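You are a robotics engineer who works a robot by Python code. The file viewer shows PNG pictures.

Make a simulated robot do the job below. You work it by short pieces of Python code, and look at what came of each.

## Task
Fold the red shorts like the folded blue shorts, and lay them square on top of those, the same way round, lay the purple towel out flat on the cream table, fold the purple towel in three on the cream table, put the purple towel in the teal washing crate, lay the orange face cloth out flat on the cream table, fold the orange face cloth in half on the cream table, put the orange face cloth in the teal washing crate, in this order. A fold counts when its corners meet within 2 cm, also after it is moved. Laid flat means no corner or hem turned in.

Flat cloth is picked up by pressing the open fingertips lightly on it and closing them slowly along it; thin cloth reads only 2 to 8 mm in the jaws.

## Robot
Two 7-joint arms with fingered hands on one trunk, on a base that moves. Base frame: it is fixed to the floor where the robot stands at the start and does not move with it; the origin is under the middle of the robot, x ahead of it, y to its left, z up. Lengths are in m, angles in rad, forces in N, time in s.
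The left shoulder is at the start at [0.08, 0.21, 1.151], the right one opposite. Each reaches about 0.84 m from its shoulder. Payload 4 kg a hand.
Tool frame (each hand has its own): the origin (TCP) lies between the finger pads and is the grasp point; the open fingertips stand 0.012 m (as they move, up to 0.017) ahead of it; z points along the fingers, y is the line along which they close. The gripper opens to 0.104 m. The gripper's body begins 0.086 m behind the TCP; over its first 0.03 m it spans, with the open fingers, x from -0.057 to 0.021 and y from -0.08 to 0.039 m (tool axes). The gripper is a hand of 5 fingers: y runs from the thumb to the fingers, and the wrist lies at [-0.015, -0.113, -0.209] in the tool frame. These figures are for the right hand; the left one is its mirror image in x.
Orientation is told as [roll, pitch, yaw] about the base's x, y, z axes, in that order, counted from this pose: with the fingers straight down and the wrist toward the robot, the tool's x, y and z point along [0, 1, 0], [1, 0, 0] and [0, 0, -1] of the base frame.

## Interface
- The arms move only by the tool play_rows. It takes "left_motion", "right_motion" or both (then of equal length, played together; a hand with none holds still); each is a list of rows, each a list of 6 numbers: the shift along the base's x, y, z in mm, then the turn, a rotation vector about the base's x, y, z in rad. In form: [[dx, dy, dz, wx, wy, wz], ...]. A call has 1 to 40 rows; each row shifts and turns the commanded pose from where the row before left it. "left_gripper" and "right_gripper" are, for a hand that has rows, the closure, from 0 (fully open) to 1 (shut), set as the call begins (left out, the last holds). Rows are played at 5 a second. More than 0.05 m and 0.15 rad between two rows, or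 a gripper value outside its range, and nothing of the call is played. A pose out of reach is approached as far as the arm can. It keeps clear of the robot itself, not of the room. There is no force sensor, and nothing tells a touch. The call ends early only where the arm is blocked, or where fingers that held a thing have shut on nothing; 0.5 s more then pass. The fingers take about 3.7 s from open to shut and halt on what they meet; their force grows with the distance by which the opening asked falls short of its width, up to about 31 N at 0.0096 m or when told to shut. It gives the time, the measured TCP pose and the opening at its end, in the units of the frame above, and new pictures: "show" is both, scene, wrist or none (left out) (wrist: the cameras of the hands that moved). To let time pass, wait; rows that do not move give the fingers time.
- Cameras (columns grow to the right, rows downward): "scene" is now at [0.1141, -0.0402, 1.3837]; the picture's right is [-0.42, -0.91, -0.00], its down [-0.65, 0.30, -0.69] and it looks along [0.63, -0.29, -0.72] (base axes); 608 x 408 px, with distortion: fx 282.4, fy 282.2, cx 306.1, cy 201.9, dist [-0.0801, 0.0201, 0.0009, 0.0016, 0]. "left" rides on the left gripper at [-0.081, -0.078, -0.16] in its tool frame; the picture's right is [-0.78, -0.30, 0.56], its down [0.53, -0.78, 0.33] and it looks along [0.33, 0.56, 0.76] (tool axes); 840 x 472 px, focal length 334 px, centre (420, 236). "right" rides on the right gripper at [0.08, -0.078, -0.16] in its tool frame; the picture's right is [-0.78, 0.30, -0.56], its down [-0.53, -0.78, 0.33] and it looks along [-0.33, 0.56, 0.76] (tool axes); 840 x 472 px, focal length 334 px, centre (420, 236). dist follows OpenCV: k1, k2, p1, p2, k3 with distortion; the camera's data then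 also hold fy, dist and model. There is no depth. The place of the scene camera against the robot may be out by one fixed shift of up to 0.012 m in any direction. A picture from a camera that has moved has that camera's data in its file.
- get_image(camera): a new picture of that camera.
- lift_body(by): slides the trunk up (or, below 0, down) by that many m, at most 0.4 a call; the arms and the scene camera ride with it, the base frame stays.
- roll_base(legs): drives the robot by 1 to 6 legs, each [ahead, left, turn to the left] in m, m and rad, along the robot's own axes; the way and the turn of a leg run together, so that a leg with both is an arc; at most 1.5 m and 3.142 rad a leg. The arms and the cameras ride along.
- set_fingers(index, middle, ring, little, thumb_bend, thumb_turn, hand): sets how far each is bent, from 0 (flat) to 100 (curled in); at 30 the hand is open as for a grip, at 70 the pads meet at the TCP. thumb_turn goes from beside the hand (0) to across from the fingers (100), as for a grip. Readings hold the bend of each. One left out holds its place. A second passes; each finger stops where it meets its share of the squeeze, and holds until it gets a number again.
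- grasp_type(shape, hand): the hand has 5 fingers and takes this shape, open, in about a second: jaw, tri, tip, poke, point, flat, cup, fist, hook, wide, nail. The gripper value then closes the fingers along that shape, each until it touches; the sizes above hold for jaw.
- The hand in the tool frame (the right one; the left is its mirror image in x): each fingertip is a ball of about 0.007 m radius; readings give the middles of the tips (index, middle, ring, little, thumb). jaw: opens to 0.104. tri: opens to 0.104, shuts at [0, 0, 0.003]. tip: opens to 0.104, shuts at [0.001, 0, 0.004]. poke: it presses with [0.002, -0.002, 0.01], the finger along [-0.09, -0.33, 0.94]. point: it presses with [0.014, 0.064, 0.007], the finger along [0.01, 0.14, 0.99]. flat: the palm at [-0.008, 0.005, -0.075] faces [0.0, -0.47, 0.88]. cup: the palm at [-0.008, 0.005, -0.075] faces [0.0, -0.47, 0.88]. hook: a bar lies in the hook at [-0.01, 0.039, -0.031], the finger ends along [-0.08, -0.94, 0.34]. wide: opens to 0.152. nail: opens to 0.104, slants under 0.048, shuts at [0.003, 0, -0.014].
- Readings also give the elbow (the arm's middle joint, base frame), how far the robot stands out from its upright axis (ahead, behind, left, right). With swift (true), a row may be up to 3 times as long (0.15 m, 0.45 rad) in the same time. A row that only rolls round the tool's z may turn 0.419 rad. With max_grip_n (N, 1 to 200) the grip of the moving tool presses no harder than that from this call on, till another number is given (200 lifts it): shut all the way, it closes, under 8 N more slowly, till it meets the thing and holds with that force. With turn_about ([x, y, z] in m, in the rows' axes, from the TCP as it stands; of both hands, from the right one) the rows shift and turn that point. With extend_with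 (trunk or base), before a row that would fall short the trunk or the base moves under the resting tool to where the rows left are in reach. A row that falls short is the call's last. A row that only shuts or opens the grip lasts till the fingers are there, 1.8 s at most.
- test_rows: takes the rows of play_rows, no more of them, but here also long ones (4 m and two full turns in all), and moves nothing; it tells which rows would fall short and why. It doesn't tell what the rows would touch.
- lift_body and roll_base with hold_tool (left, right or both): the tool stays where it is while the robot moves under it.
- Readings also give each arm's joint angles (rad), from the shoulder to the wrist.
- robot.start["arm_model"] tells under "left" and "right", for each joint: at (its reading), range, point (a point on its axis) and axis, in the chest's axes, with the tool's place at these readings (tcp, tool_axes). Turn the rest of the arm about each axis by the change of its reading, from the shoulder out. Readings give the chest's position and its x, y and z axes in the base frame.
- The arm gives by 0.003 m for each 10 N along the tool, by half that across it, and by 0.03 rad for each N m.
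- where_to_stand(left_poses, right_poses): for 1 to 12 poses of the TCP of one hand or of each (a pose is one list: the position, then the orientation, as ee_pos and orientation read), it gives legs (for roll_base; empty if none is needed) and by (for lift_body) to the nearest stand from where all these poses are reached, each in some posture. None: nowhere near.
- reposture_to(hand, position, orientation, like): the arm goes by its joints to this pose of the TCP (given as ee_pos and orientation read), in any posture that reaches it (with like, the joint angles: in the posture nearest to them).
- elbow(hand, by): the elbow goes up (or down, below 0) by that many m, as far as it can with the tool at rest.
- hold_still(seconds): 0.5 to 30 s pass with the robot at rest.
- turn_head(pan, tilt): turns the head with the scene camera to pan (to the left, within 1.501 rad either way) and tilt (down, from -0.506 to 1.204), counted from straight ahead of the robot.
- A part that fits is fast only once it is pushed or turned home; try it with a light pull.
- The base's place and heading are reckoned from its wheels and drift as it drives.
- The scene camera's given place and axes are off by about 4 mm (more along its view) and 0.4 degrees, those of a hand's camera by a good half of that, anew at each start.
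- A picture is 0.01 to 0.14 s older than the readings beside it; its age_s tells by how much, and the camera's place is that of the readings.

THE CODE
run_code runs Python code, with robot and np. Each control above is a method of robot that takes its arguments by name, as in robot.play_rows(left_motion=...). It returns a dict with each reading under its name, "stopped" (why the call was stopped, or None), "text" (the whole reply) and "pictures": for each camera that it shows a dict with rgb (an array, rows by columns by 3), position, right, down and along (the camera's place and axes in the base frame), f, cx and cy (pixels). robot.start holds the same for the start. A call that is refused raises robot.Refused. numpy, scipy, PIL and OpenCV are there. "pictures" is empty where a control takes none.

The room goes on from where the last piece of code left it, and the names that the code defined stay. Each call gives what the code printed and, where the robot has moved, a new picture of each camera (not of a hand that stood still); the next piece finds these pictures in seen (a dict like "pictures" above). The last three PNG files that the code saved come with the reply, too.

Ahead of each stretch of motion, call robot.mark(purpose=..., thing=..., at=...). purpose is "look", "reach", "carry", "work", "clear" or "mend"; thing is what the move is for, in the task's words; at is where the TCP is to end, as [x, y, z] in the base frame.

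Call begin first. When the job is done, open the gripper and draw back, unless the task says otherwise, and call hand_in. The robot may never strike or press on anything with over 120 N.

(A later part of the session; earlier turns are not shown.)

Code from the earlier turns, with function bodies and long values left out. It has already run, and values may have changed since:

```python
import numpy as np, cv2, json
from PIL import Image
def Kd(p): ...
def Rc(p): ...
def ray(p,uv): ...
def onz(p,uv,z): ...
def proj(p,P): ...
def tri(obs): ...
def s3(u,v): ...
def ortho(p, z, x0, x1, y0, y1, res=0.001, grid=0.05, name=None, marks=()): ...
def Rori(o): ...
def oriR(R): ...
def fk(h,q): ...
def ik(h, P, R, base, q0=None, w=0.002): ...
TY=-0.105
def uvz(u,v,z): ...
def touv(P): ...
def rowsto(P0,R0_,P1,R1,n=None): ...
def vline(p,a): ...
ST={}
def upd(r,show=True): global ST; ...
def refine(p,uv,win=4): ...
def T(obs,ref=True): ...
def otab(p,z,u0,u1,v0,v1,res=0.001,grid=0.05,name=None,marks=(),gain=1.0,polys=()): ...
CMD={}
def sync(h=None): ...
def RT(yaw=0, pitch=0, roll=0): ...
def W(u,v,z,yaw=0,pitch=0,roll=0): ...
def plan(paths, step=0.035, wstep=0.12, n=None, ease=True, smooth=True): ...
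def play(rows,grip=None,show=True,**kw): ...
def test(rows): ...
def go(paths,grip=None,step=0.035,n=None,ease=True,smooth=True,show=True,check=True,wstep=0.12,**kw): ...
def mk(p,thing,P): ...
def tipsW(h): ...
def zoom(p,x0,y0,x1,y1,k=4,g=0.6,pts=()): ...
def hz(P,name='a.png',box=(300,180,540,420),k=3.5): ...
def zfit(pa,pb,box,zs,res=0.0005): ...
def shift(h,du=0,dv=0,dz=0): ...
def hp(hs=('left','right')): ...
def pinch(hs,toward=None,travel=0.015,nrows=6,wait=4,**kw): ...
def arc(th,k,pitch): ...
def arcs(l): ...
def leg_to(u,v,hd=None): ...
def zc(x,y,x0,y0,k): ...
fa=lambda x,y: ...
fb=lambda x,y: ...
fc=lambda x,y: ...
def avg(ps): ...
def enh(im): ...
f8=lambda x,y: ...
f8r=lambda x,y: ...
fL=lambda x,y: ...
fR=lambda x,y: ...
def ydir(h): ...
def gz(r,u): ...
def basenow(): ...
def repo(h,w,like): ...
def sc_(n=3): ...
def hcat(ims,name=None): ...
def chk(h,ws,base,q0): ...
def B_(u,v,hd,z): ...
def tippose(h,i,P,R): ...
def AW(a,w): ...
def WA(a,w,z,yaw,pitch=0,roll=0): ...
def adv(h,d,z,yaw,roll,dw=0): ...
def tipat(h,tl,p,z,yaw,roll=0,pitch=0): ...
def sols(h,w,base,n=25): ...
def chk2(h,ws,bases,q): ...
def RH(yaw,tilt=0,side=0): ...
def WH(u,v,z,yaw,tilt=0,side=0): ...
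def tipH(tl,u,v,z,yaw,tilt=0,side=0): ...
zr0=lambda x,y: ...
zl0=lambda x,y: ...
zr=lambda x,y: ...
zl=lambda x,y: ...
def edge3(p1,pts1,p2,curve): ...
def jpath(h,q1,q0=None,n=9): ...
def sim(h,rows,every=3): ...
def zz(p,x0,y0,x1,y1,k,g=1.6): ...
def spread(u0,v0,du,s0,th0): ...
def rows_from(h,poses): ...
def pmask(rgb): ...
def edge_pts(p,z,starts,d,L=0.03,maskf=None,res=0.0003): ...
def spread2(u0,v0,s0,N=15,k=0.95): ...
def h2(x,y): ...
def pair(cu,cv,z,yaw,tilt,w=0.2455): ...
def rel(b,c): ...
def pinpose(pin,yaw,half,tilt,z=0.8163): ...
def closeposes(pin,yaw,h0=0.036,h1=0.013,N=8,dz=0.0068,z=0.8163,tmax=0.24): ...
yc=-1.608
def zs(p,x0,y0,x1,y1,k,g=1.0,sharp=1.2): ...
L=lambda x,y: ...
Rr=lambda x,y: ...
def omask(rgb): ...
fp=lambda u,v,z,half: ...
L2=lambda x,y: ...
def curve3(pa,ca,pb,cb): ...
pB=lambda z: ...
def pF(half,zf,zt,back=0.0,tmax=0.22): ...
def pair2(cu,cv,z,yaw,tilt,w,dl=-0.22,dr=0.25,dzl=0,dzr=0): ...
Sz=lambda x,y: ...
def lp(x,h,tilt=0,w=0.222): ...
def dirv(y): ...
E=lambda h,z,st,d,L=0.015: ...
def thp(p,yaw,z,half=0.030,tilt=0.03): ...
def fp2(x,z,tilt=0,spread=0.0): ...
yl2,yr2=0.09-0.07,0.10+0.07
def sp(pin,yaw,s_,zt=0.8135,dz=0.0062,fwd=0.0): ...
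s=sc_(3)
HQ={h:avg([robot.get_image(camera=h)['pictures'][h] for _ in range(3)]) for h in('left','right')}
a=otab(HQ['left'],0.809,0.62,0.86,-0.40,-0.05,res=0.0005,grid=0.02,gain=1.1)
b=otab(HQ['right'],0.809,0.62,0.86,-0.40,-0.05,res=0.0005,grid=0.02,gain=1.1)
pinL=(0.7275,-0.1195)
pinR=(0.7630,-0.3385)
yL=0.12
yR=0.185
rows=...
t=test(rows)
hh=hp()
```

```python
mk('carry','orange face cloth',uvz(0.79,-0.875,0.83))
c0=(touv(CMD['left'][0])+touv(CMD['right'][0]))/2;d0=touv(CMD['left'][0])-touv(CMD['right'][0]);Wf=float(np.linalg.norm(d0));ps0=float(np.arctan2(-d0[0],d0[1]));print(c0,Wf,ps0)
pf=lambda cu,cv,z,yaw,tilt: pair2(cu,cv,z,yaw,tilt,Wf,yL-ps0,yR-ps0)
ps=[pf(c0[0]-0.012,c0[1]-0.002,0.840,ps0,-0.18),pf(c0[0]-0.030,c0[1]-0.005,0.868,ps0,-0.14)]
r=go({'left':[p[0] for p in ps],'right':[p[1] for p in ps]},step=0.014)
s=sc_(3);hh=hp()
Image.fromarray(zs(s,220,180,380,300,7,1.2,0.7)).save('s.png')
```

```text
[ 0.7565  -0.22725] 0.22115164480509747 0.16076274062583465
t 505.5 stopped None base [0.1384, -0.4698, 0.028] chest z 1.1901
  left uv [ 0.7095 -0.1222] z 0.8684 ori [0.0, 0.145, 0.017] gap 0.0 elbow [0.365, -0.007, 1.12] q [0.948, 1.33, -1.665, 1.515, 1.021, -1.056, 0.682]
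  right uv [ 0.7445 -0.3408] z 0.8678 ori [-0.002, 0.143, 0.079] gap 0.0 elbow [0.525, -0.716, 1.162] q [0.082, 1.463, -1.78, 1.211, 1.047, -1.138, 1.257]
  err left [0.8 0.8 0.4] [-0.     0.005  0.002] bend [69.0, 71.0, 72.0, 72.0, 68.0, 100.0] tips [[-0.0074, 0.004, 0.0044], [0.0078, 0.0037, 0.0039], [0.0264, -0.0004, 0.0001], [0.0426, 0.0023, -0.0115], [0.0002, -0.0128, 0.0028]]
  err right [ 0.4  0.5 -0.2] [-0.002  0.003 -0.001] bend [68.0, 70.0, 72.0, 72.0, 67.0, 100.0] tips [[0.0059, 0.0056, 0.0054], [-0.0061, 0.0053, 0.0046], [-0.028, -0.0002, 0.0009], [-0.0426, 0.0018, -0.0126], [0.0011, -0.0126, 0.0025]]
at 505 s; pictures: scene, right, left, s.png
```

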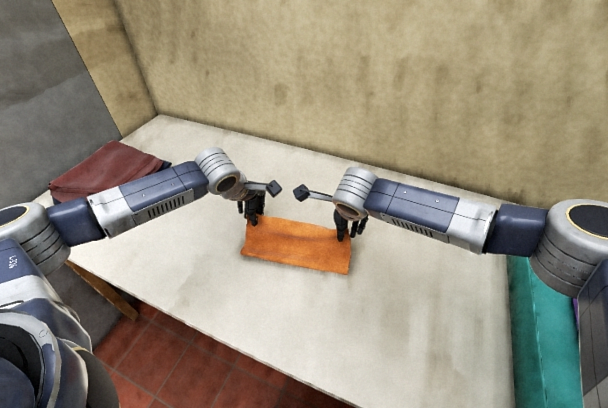

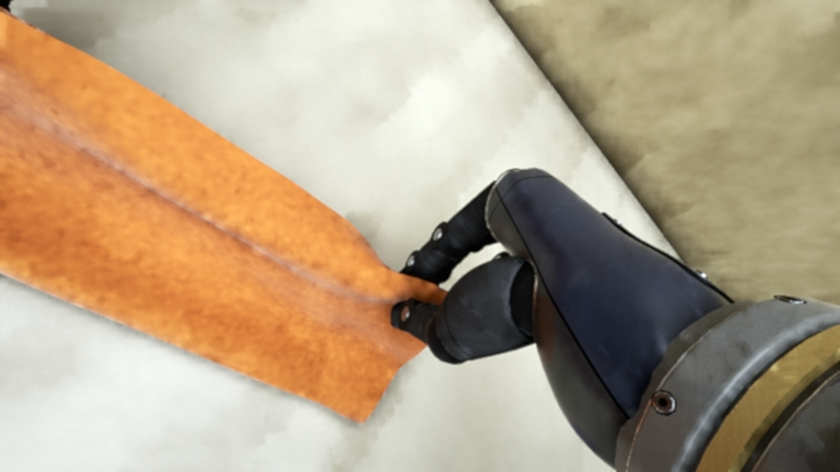

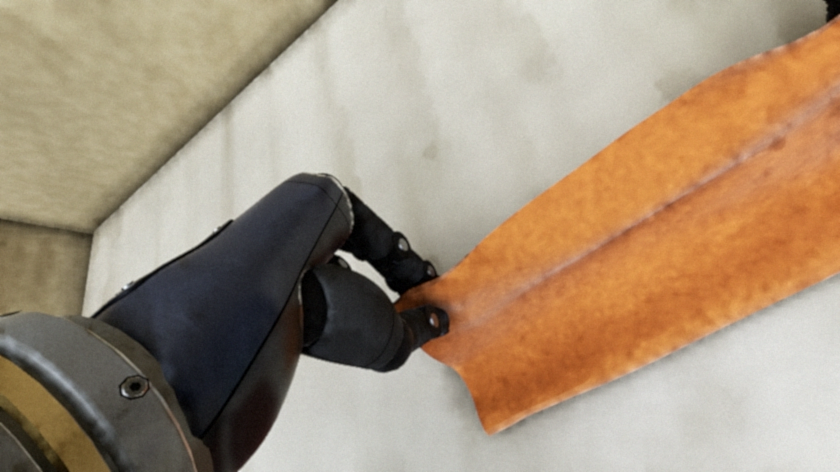

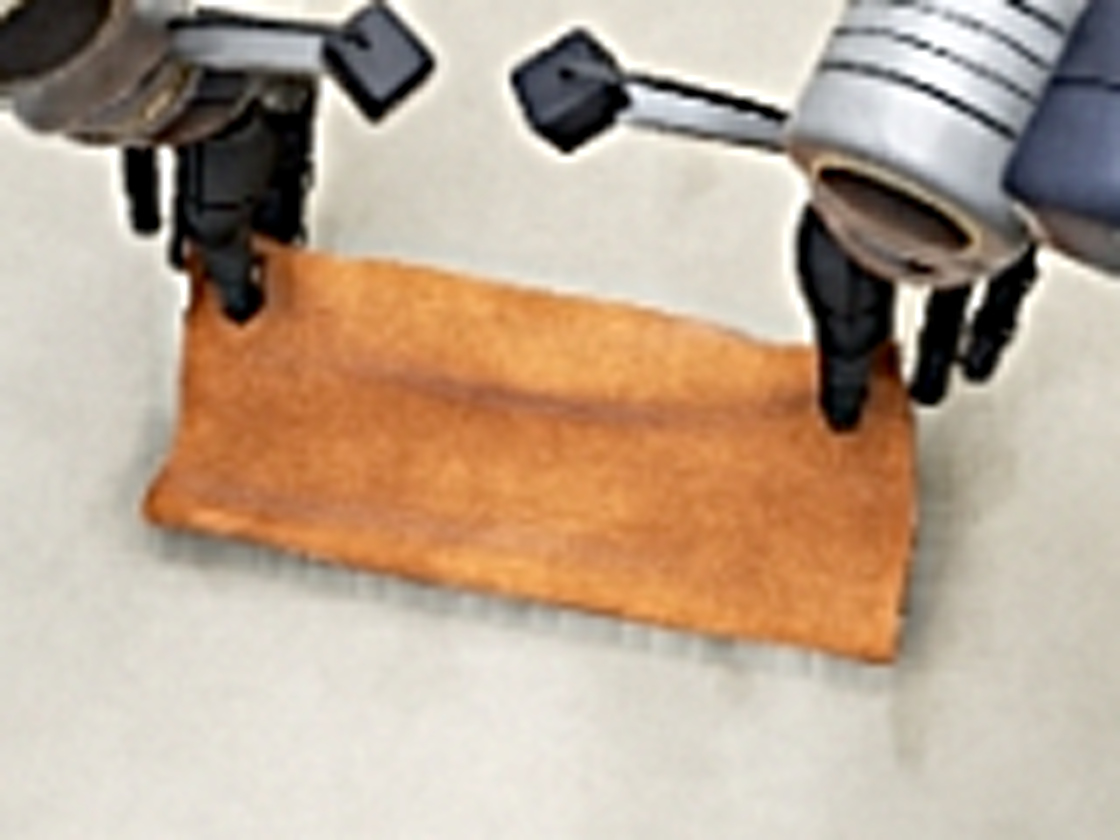

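```python
ps=[pf(c0[0]-0.045,c0[1]-0.004,0.905,ps0,-0.12),pf(c0[0]-0.048,c0[1]+0.0,0.945,ps0-0.08,-0.10)]
r=go({'left':[p[0] for p in ps],'right':[p[1] for p in ps]},step=0.018)
s=sc_(3);hh=hp()
Image.fromarray(zs(s,220,160,380,290,7,1.2,0.7)).save('s.png')
```

```text
t 507.2 stopped None base [0.1384, -0.4698, 0.028] chest z 1.1892
  left uv [ 0.6999 -0.1162] z 0.9463 ori [0.0, 0.105, -0.066] gap 0.0 elbow [0.349, 0.009, 1.154] q [1.023, 1.456, -1.538, 1.62, 1.178, -1.138, 0.557]
  right uv [ 0.7178 -0.3364] z 0.9456 ori [0.0, 0.101, 0.002] gap 0.0 elbow [0.525, -0.719, 1.205] q [0.091, 1.613, -1.703, 1.381, 1.094, -1.328, 1.407]
  err left [0.4 0.8 1.3] [ 0.     0.005 -0.001] bend [69.0, 71.0, 72.0, 72.0, 68.0, 100.0] tips [[-0.007, 0.0042, 0.0051], [0.0078, 0.0037, 0.0039], [0.0264, -0.0004, 0.0001], [0.0426, 0.0023, -0.0115], [0.0002, -0.0128, 0.0028]]
  err right [0.5 1.  0.6] [-0.     0.001  0.002] bend [67.0, 70.0, 72.0, 72.0, 67.0, 100.0] tips [[0.0059, 0.0056, 0.0054], [-0.0067, 0.0068, 0.0057], [-0.028, -0.0002, 0.0009], [-0.0426, 0.0018, -0.0126], [0.0011, -0.0126, 0.0025]]
at 508 s; pictures: scene, right, left, s.png
```

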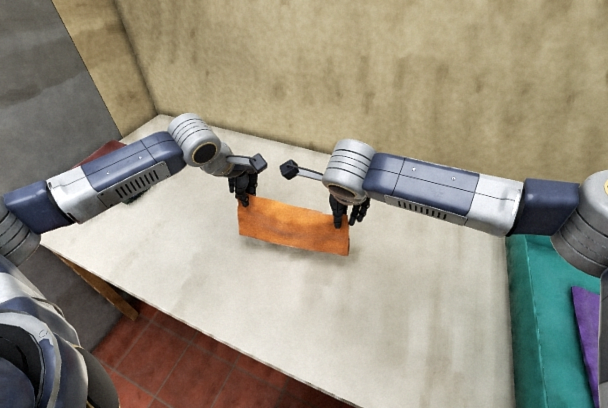

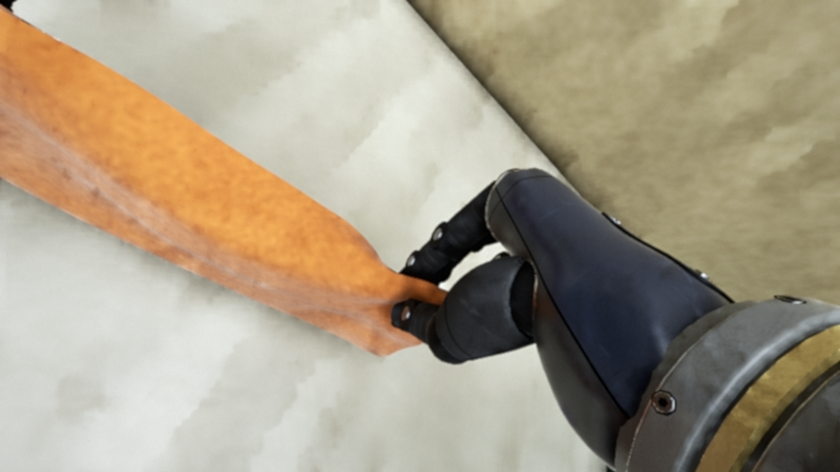

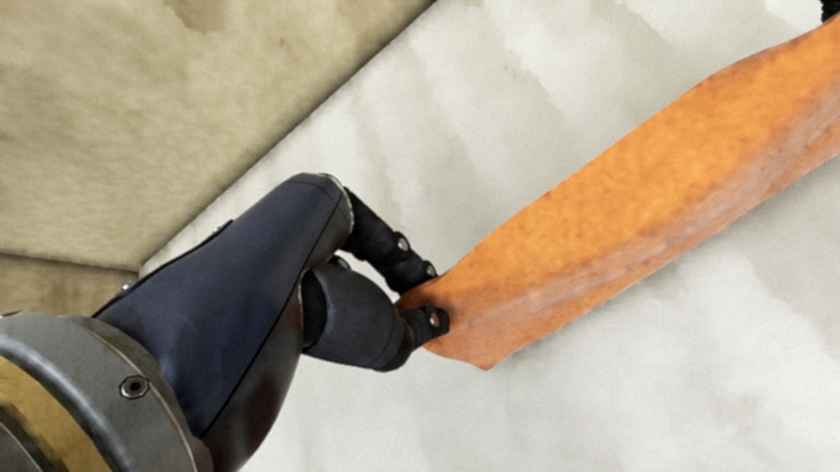

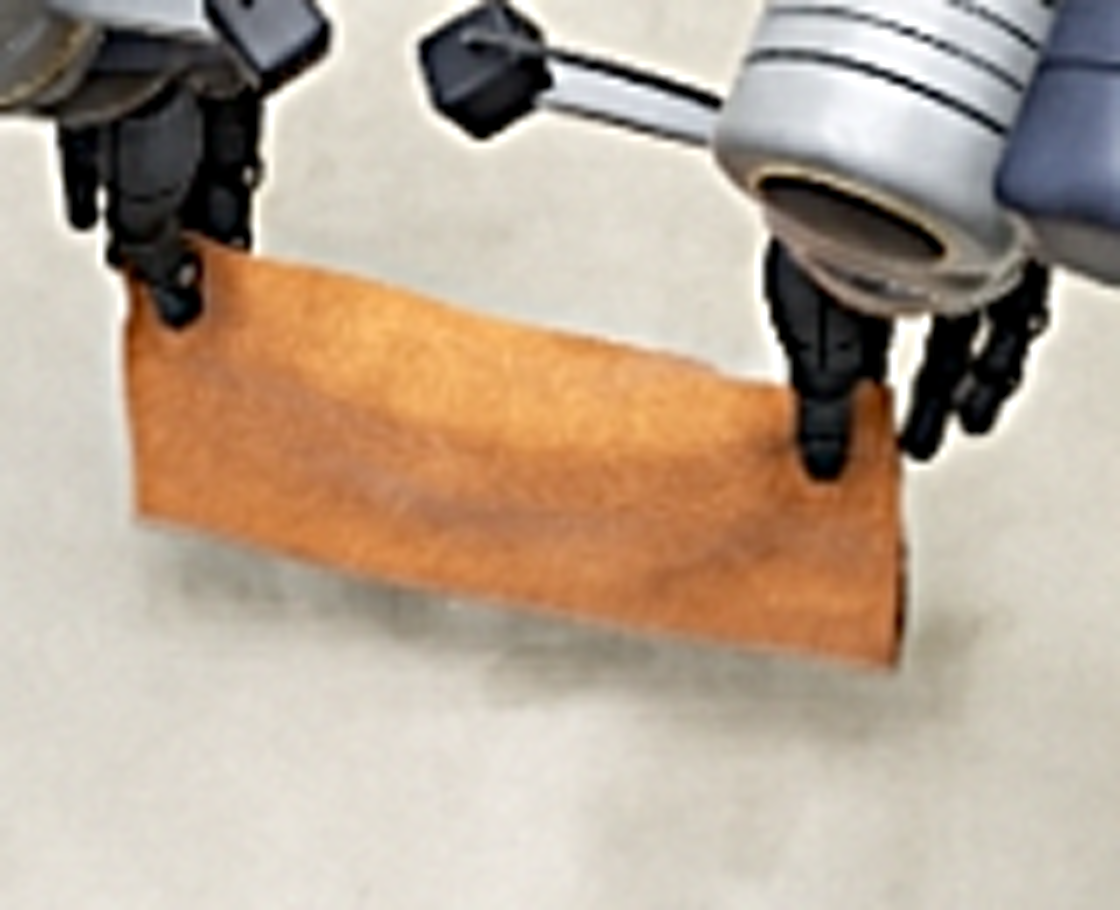

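```python
bF=(0.205,-0.50,-0.95)
rl=rel(bF,(0.685,-0.815));print(rl)
x,y,hd=ST['robot x, y, heading'];bu=touv(np.array([x,y,0]));hd-=TY
cc=bu+np.array([[np.cos(hd),-np.sin(hd)],[np.sin(hd),np.cos(hd)]])@rl;print(cc,hd)
p1=pf((c0[0]-0.048+cc[0])/2,(c0[1]+cc[1])/2,0.985,-0.15,-0.1);p2=pf(cc[0],cc[1],1.005,hd-0.55,-0.1)
ql=chk2('left',[p1[0],p2[0]],[basenow()]*2,ST['left_joint angles']);qr=chk2('right',[p1[1],p2[1]],[basenow()]*2,ST['right_joint angles'])
bb=B_(*bF,1.19)
pp=[pf(0.68,-0.80,0.96,-1.58,-0.1),pf(0.675,-0.785,0.905,yc,-0.12),pf(0.673,-0.85,0.87,yc,-0.1),pf(0.672,-0.875,0.83,yc,-0.1)]
chk2('left',[p[0] for p in pp],[bb]*4,ql);chk2('right',[p[1] for p in pp],[bb]*4,qr)
```

```text
[0.53543377 0.20720927]
[ 0.69012744 -0.17631776] 0.133
left [ 0.7158 -0.0924] 0.985 [ 0.98  1.48 -1.41  1.42  1.4  -1.17  0.11] 0.0 elb [0.3502 0.045 ] 1.159 wr [ 0.6286 -0.0598] 1.205
left [ 0.7349 -0.0752] 1.005 [ 0.91  1.49 -1.31  1.19  1.57 -1.26 -0.34] 0.0 elb [0.3714 0.0351] 1.159 wr [ 0.658  -0.0183] 1.226
right [ 0.6828 -0.3111] 0.985 [-0.05  1.68 -1.66  1.33  1.16 -1.55  1.65] 0.0 elb [ 0.5887 -0.6147] 1.225 wr [ 0.5882 -0.3136] 1.204
right [ 0.6453 -0.2774] 1.005 [-0.25  1.71 -1.64  1.2   1.22 -1.76  1.92] 0.0 elb [ 0.5744 -0.5559] 1.232 wr [ 0.5526 -0.2559] 1.226
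left [ 0.7906 -0.801 ] 0.96 [ 0.93  1.4  -1.35  1.2   1.56 -1.22 -0.46] 0.0 elb [ 0.7177 -0.4271] 1.133 wr [ 0.812  -0.7083] 1.182
left [ 0.7855 -0.7891] 0.905 [ 0.96  1.3  -1.42  1.21  1.51 -1.15 -0.52] 0.0 elb [ 0.7108 -0.4188] 1.106 wr [ 0.8094 -0.7011] 1.126
left [ 0.7835 -0.8541] 0.87 [ 0.74  1.26 -1.41  0.98  1.51 -1.05 -0.56] 0.0 elb [ 0.7062 -0.4796] 1.096 wr [ 0.8045 -0.7642] 1.089
left [ 0.7825 -0.8791] 0.83 [ 0.63  1.21 -1.41  0.81  1.51 -0.98 -0.63] 0.0 elb [ 0.6944 -0.511 ] 1.081 wr [ 0.8059 -0.7869] 1.048
right [ 0.5694 -0.799 ] 0.96 [-0.31  1.62 -1.69  1.2   1.19 -1.76  2.08] 0.0 elb [ 0.3089 -0.8795] 1.208 wr [ 0.5533 -0.7052] 1.178
right [ 0.5645 -0.7809] 0.905 [-0.34  1.52 -1.73  1.19  1.15 -1.7   2.18] 0.0 elb [ 0.3152 -0.8728] 1.178 wr [ 0.5516 -0.6926] 1.128
right [ 0.5625 -0.8459] 0.87 [-0.23  1.47 -1.8   1.14  1.09 -1.58  2.08] 0.0 elb [ 0.2944 -0.8951] 1.165 wr [ 0.5489 -0.7564] 1.091
right [ 0.5615 -0.8709] 0.83 [-0.22  1.4  -1.85  1.07  1.04 -1.48  2.05] 0.0 elb [ 0.2886 -0.8967] 1.145 wr [ 0.5477 -0.7758] 1.05
at 508 s; pictures: none, as the robot has not moved
```

```python
r=go({'left':[p1[0],p2[0]],'right':[p1[1],p2[1]]},step=0.025,wstep=0.08,show=False)
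def legs_via(pts):
    x,y,h=ST['robot x, y, heading'];out=[]
    for (u,v,hd) in pts:
        t=uvz(u,v,0)[:2]-np.array([x,y]);dh=TY+hd-h;c=h+dh/2;k=1 if abs(dh)<1e-6 else (dh/2)/np.sin(dh/2)
        out.append([float(k*(np.cos(c)*t[0]+np.sin(c)*t[1])),float(k*(-np.sin(c)*t[0]+np.cos(c)*t[1])),float(dh)])
        x,y=uvz(u,v,0)[:2];h=TY+hd
    return out
if r and not r['stopped']:
    lg=legs_via([(0.24,-0.47,-0.17),bF]);print(lg)
    r=robot.roll_base(legs=lg);upd(r);sync();print(r['stopped'])
    s=sc_(3);hh=hp()
    a=otab(hh['left'],0.88,0.40,1.02,-1.16,-0.66,res=0.001,grid=0.05,gain=1.3)
    b=otab(hh['right'],0.88,0.40,1.02,-1.16,-0.66,res=0.001,grid=0.05,gain=1.3)
    c=otab(s,0.88,0.40,1.02,-1.16,-0.66,res=0.001,grid=0.05,gain=1.3)
    Image.fromarray(np.hstack([a,b,c])).save('o.png')
```

```text
[[0.05363958383270595, -0.01636956030273323, -0.30300000000000005], [-0.014072374477601122, -0.04514492214318766, -0.7799999999999999]]
t 515.7 stopped None base [0.1559, -0.5196, -1.077] chest z 1.1876
  left uv [ 0.7941 -0.8149] z 1.0057 ori [0.002, 0.1, -1.667] gap 0.0 elbow [0.678, -0.51, 1.166] q [0.948, 1.513, -1.342, 1.236, 1.611, -1.244, -0.333]
  right uv [ 0.5732 -0.8264] z 1.0054 ori [0.0, 0.1, -1.597] gap 0.0 elbow [0.198, -0.919, 1.23] q [-0.262, 1.709, -1.625, 1.211, 1.208, -1.78, 1.936]
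None
at 516 s; pictures: scene, right, left, o.png
```

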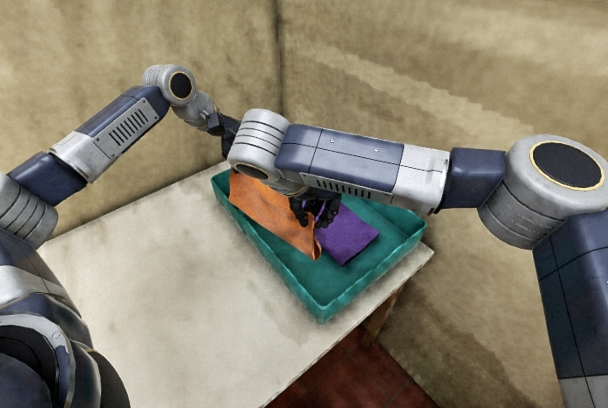

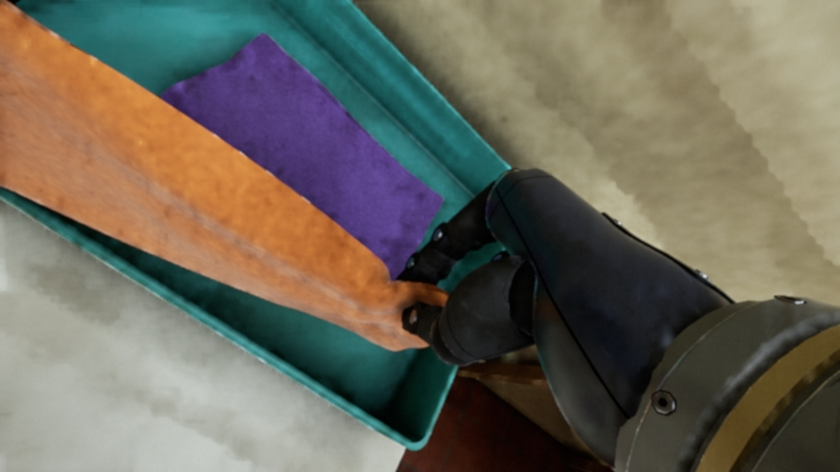

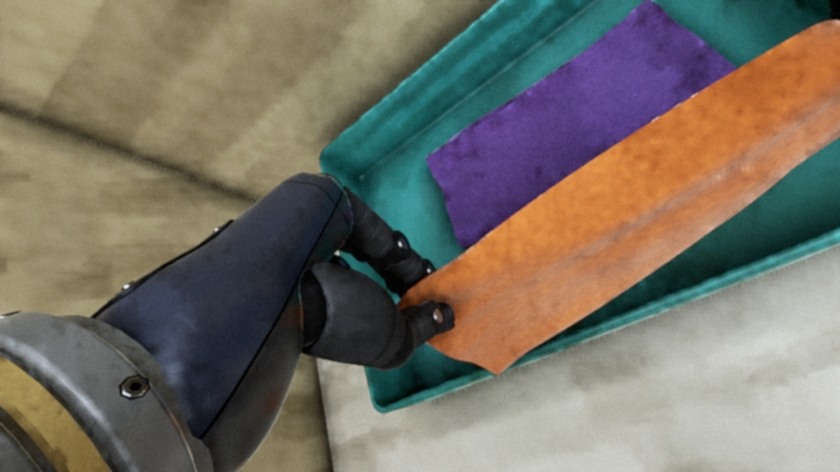

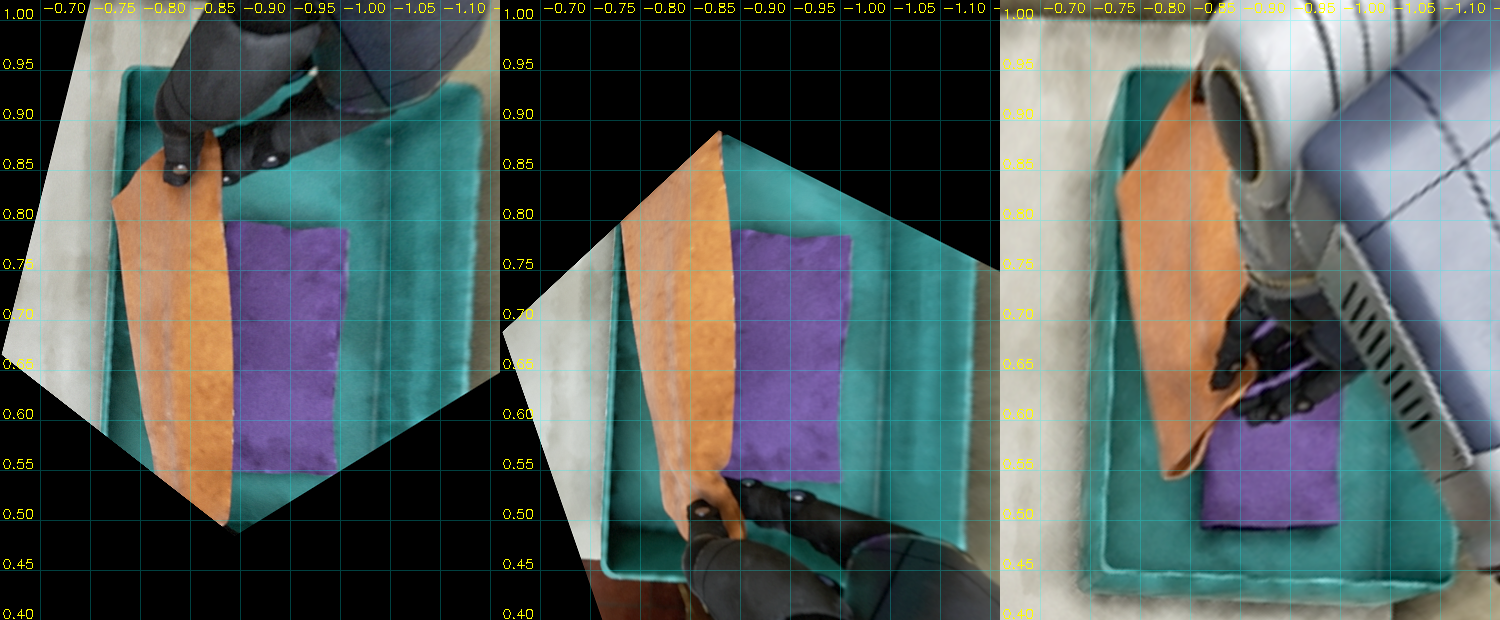

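```python
Image.fromarray(zs(s,200,150,400,330,6,1.3,0.7)).save('s.png')
print('far bottom');T([(hh['left'],(498,374)),(s,(229,199))],False)
print('near bottom');T([(hh['right'],(395,351)),(s,(315,260.5))],False)
print('towel',touv(onz(s,(342,267),0.812)),touv(onz(hh['right'],(265,33),0.815)),touv(onz(hh['right'],(445,200),0.815)),touv(onz(hh['left'],(426,160),0.815)))
for h in('left','right'): print(h,touv(CMD[h][0]),CMD[h][0][2])
```

```text
far bottom
[ 0.8064 -0.7703] 0.9114 [0.0014, 0.0014]
near bottom
[ 0.5267 -0.8151] 0.9128 [0.0019, 0.0019]
towel [ 0.5144 -0.8951] [ 0.8129 -1.0669] [ 0.5112 -1.0542] [ 0.809  -1.0598]
left [ 0.7941 -0.8149] 1.0057
right [ 0.5732 -0.8264] 1.0054
at 516 s; pictures: s.png
```

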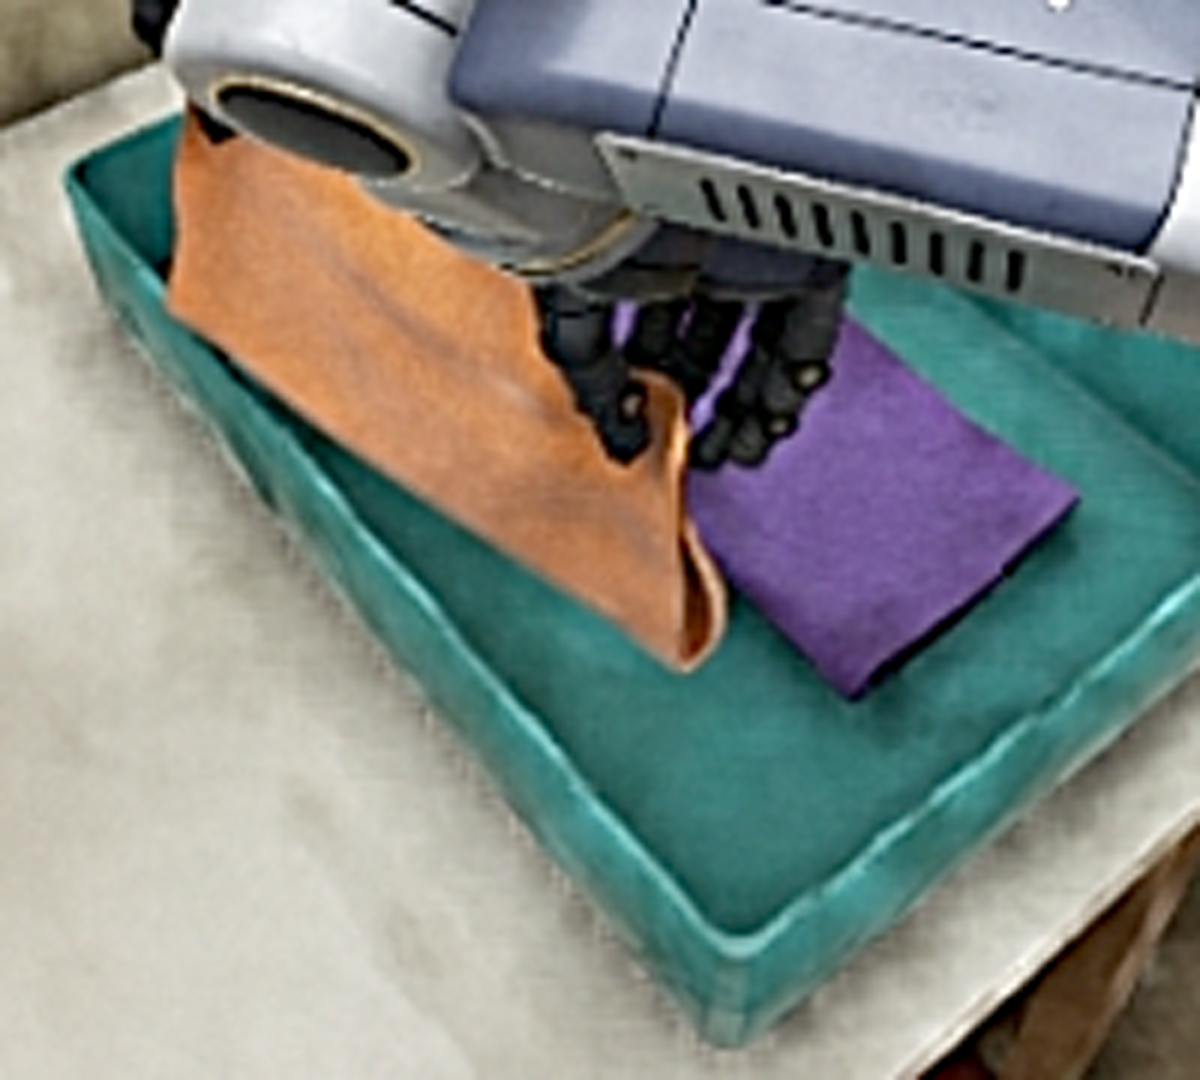

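```python
yc=-1.617
pp=[pf(0.679,-0.833,0.975,-1.59,-0.1),pf(0.673,-0.834,0.918,yc,-0.1),pf(0.671,-0.838,0.886,yc,-0.08),pf(0.670,-0.857,0.858,yc,-0.04),pf(0.669,-0.869,0.842,yc,0.0)]
r=go({'left':[p[0] for p in pp],'right':[p[1] for p in pp]},step=0.015,wstep=0.05)
s=sc_(3);hh=hp()
a=otab(hh['left'],0.815,0.48,0.86,-1.0,-0.74,res=0.0005,grid=0.02,gain=1.4)
b=otab(hh['right'],0.815,0.48,0.86,-1.0,-0.74,res=0.0005,grid=0.02,gain=1.4)
Image.fromarray(np.hstack([a,b])).save('o.png')
Image.fromarray(zs(s,200,150,400,330,6,1.3,0.7)).save('s.png')
```

```text
t 519.4 stopped None base [0.1559, -0.5196, -1.077] chest z 1.1873
  left uv [ 0.78   -0.8739] z 0.8415 ori [0.003, 0.002, -1.759] gap 0.0 elbow [0.651, -0.547, 1.073] q [0.799, 1.189, -1.44, 1.019, 1.524, -0.915, -0.602]
  right uv [ 0.5589 -0.8636] z 0.8422 ori [0.0, 0.0, -1.695] gap 0.0 elbow [0.201, -0.917, 1.148] q [-0.271, 1.419, -1.857, 1.133, 0.983, -1.578, 2.14]
  err left [ 0.5  0.2 -0.5] [ 0.001 -0.003  0.004] bend [67.0, 71.0, 72.0, 72.0, 68.0, 100.0] tips [[-0.0072, 0.0052, 0.0055], [0.0079, 0.0033, 0.0042], [0.0264, -0.0004, 0.0001], [0.0426, 0.0023, -0.0115], [-0.0039, -0.0106, 0.0029]]
  err right [0.4 0.3 0.2] [-0.     0.     0.003] bend [70.0, 67.0, 71.0, 72.0, 67.0, 100.0] tips [[0.0053, 0.0041, 0.0042], [-0.0048, 0.0085, 0.0058], [-0.0275, 0.0018, 0.0018], [-0.0426, 0.0018, -0.0126], [-0.0058, -0.0107, 0.0026]]
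at 519 s; pictures: scene, right, left, o.png, s.png
```

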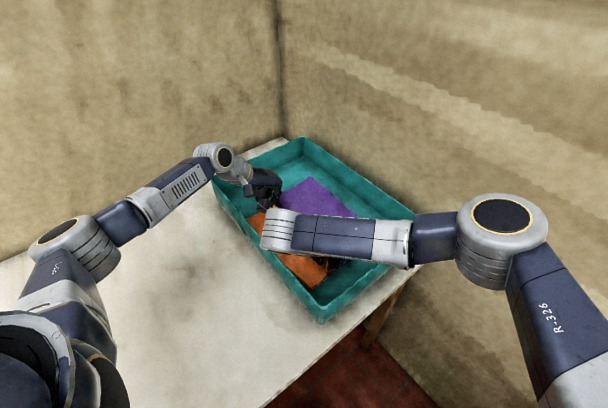

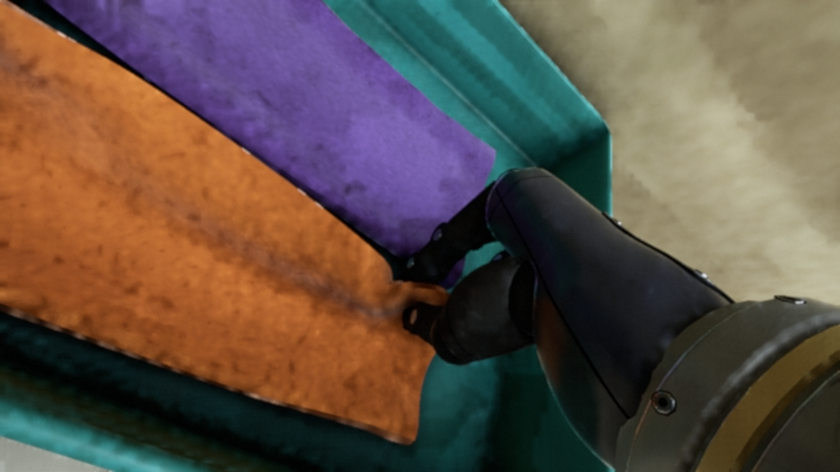

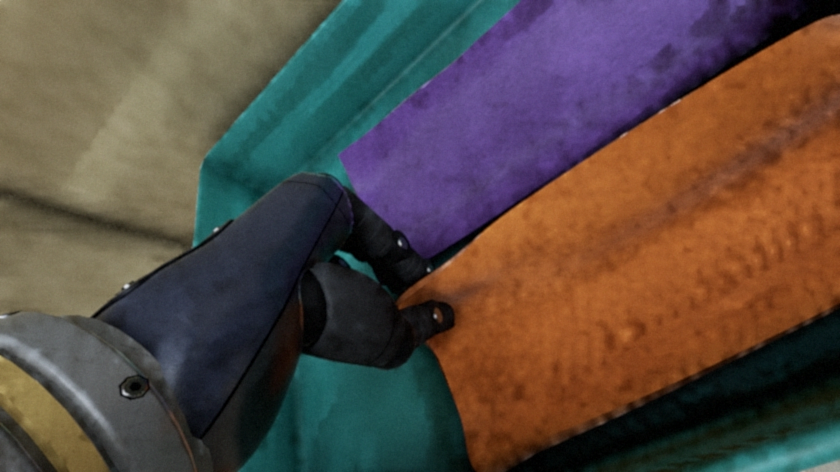

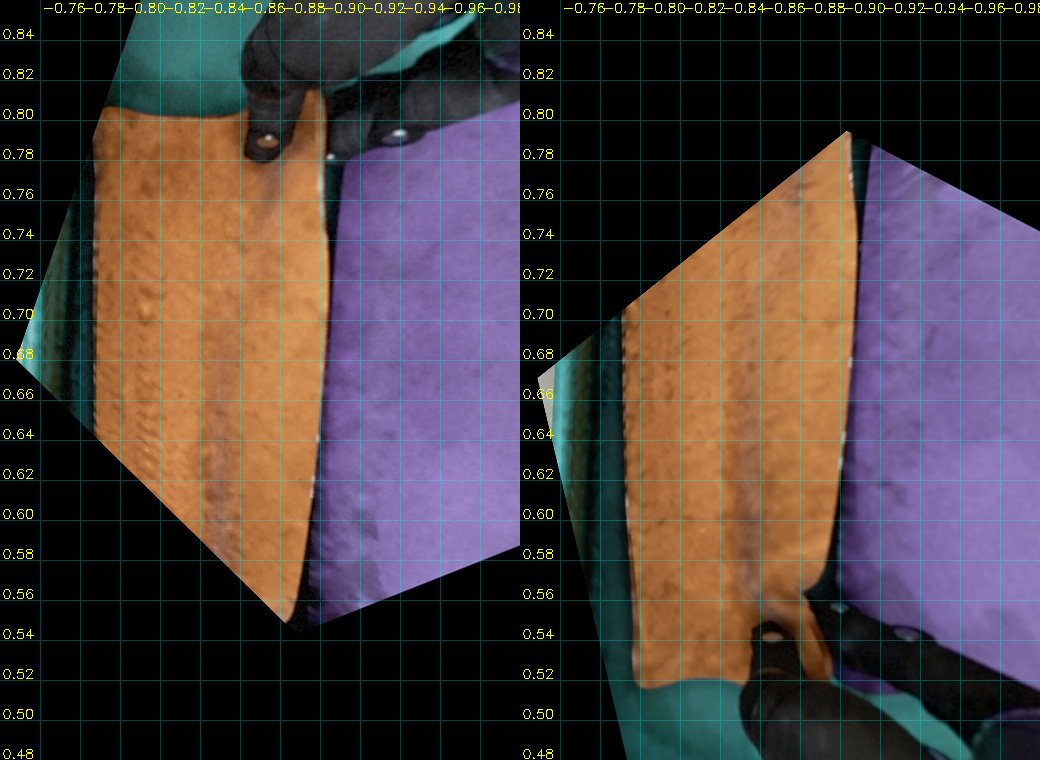

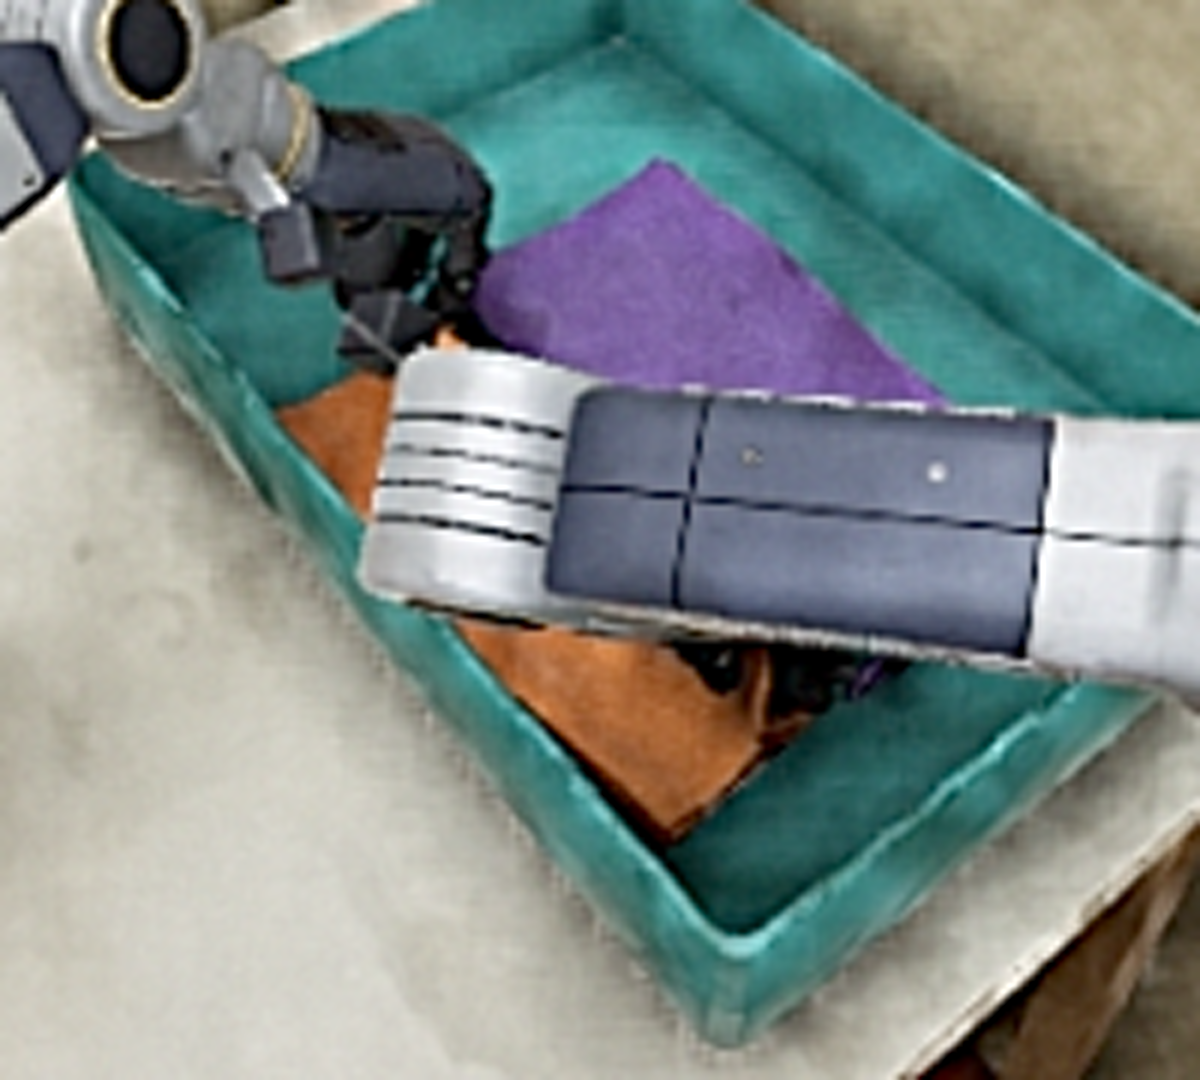

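```python
p=pf(0.669,-0.879,0.847,yc,0.27)
r=go({'left':[p[0]],'right':[p[1]]},n=4,show=False)
h1=hp()
mk('clear','orange face cloth',uvz(0.779,-0.908,0.85))
fr_=[0,0.12,0.32,0.52,0.70,0.85,0.95,1.0,1.0]
pp=[pf(0.669-0.001*f,-0.879-0.026*f,0.847+0.002*f,yc,0.27-0.12*f) for f in fr_]
rows={'left':rows_from('left',[q[0] for q in pp]),'right':rows_from('right',[q[1] for q in pp])}
t=test(rows);print(t)
if t.startswith('every'): r=play(rows,{'left':0.42,'right':0.42})
s=sc_(3);hh=hp()
a=otab(hh['left'],0.822,0.48,0.86,-1.0,-0.74,res=0.0005,grid=0.02,gain=1.4)
b=otab(hh['right'],0.822,0.48,0.86,-1.0,-0.74,res=0.0005,grid=0.02,gain=1.4)
Image.fromarray(np.hstack([a,b])).save('o.png')
for h in('left','right'): print(h,[ (touv(t).round(4).tolist(),round(t[2],4)) for t in tipsW(h)])
```

```text
every row is in reach
t 523.8 stopped None base [0.1559, -0.5196, -1.077] chest z 1.1872
  left uv [ 0.779  -0.9104] z 0.8493 ori [0.002, -0.152, -1.764] gap 0.0598 elbow [0.642, -0.556, 1.058] q [0.761, 1.14, -1.365, 0.963, 1.599, -0.817, -0.73]
  right uv [ 0.5574 -0.8999] z 0.8495 ori [0.002, -0.154, -1.698] gap 0.0602 elbow [0.204, -0.916, 1.1531] q [-0.281, 1.435, -1.932, 1.112, 0.904, -1.602, 2.162]
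  err left [ 0.5 -0.3  0.3] [-0.002 -0.002 -0.001] bend [47.0, 47.0, 47.0, 47.0, 47.0, 100.0] tips [[-0.0058, 0.0376, 0.0036], [0.0116, 0.0368, 0.0048], [0.0277, 0.0381, 0.0011], [0.0429, 0.041, -0.0116], [0.0007, -0.0371, 0.0025]]
  err right [-0.2 -0.   0.5] [-0.004 -0.001  0.   ] bend [47.0, 46.0, 47.0, 47.0, 47.0, 100.0] tips [[0.0059, 0.0374, 0.0035], [-0.0114, 0.0384, 0.0043], [-0.0274, 0.037, -0.0002], [-0.0436, 0.0406, -0.0117], [-0.0004, -0.0398, 0.0025]]
left [([0.7699, -0.9474], np.float64(0.8514)), ([0.7873, -0.9483], np.float64(0.8502)), ([0.8033, -0.9505], np.float64(0.854)), ([0.8183, -0.9528], np.float64(0.8671)), ([0.7829, -0.8743], np.float64(0.8412))]
right [([0.5625, -0.9376], np.float64(0.8518)), ([0.5451, -0.9383], np.float64(0.8511)), ([0.5292, -0.9359], np.float64(0.8553)), ([0.5129, -0.9373], np.float64(0.8672)), ([0.5579, -0.861], np.float64(0.8409))]
at 524 s; pictures: scene, right, left, o.png
```

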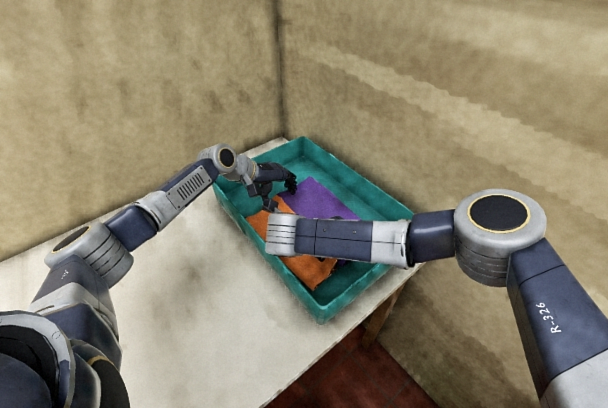

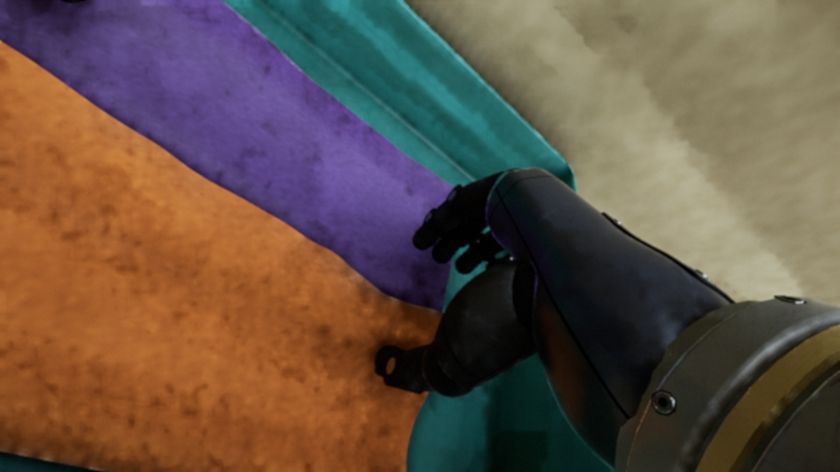

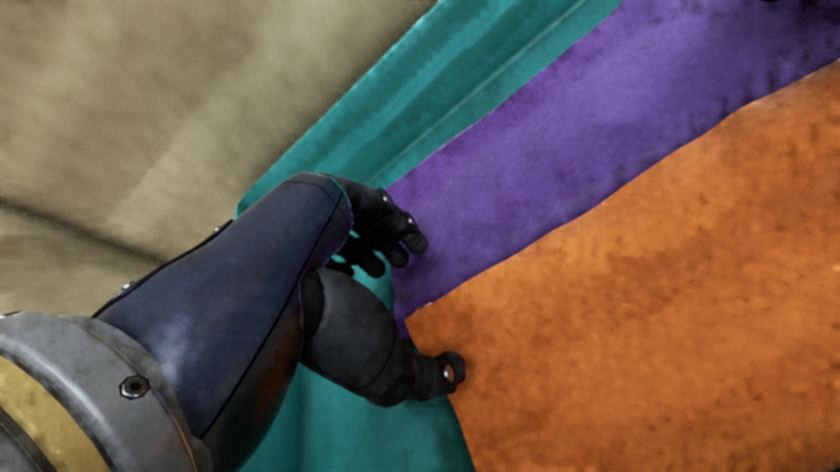

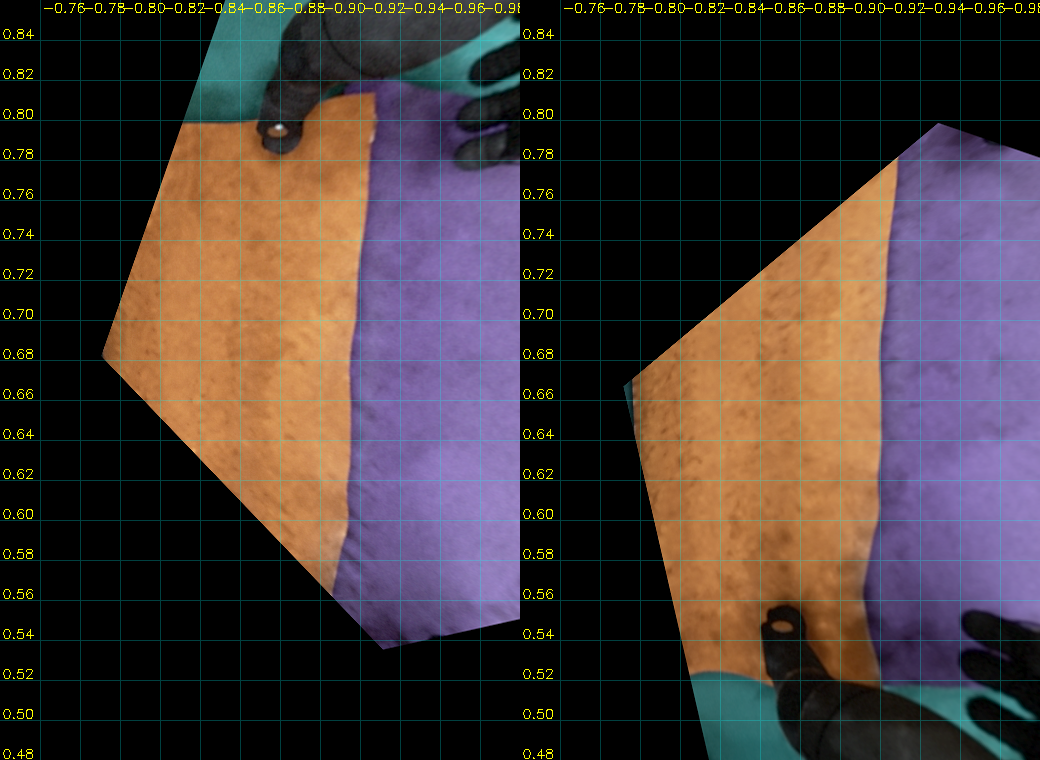

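```python
wl=[WH(0.782,-0.912,0.885,-1.65,0.1),WH(0.82,-0.915,0.95,-1.62,0.0)]
wr=[WH(0.556,-0.902,0.885,-1.58,0.1),WH(0.53,-0.915,0.95,-1.45,-0.05)]
chk2('left',wl,[basenow()]*2,ST['left_joint angles']);chk2('right',wr,[basenow()]*2,ST['right_joint angles'])
r=go({'left':wl,'right':wr},step=0.03)
s=sc_(5);HQ={h:avg([robot.get_image(camera=h)['pictures'][h] for _ in range(4)]) for h in('left','right')}
a=otab(HQ['left'],0.822,0.48,0.86,-1.08,-0.74,res=0.0005,grid=0.02,gain=1.4)
b=otab(HQ['right'],0.822,0.48,0.86,-1.08,-0.74,res=0.0005,grid=0.02,gain=1.4)
Image.fromarray(np.hstack([a,b])).save('o.png')
Image.fromarray(zs(s,230,170,390,310,7,1.6,0.7)).save('s.png')
```

```text
left [ 0.782 -0.912] 0.885 [ 0.72  1.24 -1.37  0.94  1.6  -0.89 -0.64] 0.0 elb [ 0.7069 -0.4966] 1.085 wr [ 0.8082 -0.7801] 1.082
left [ 0.82  -0.915] 0.95 [ 0.61  1.42 -1.33  0.73  1.66 -1.08 -0.64] 0.0 elb [ 0.7126 -0.5312] 1.138 wr [ 0.8399 -0.8036] 1.157
right [ 0.556 -0.902] 0.885 [-0.22  1.5  -1.87  1.16  0.96 -1.61  2.08] 0.0 elb [ 0.2879 -0.8998] 1.174 wr [ 0.5419 -0.7682] 1.082
right [ 0.53  -0.915] 0.95 [ 0.    1.63 -1.73  1.36  1.09 -1.59  1.86] 0.0 elb [ 0.2339 -0.9407] 1.21 wr [ 0.5027 -0.8125] 1.164
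t 525.4 stopped None base [0.1559, -0.5196, -1.077] chest z 1.1884
  left uv [ 0.8198 -0.9152] z 0.9502 ori [-0.002, -0.005, -1.726] gap 0.0598 elbow [0.655, -0.598, 1.137] q [0.641, 1.414, -1.316, 0.777, 1.642, -1.082, -0.623]
  right uv [ 0.53   -0.9153] z 0.9502 ori [-0.002, 0.049, -1.559] gap 0.0602 elbow [0.134, -0.962, 1.214] q [-0.002, 1.644, -1.74, 1.374, 1.101, -1.595, 1.88]
  err left [-0.2 -0.2  0.2] [-0.005  0.003 -0.001] bend [47.0, 47.0, 47.0, 47.0, 47.0, 100.0] tips [[-0.0058, 0.0376, 0.0036], [0.0116, 0.0368, 0.0048], [0.0277, 0.0381, 0.0011], [0.0429, 0.041, -0.0116], [0.0007, -0.0371, 0.0025]]
  err right [ 0.  -0.3  0.2] [-0.001  0.002 -0.004] bend [47.0, 46.0, 47.0, 47.0, 47.0, 100.0] tips [[0.0059, 0.0374, 0.0035], [-0.0114, 0.0384, 0.0043], [-0.0274, 0.037, -0.0002], [-0.0436, 0.0406, -0.0117], [-0.0004, -0.0398, 0.0025]]
at 525 s; pictures: scene, right, left, o.png, s.png
```

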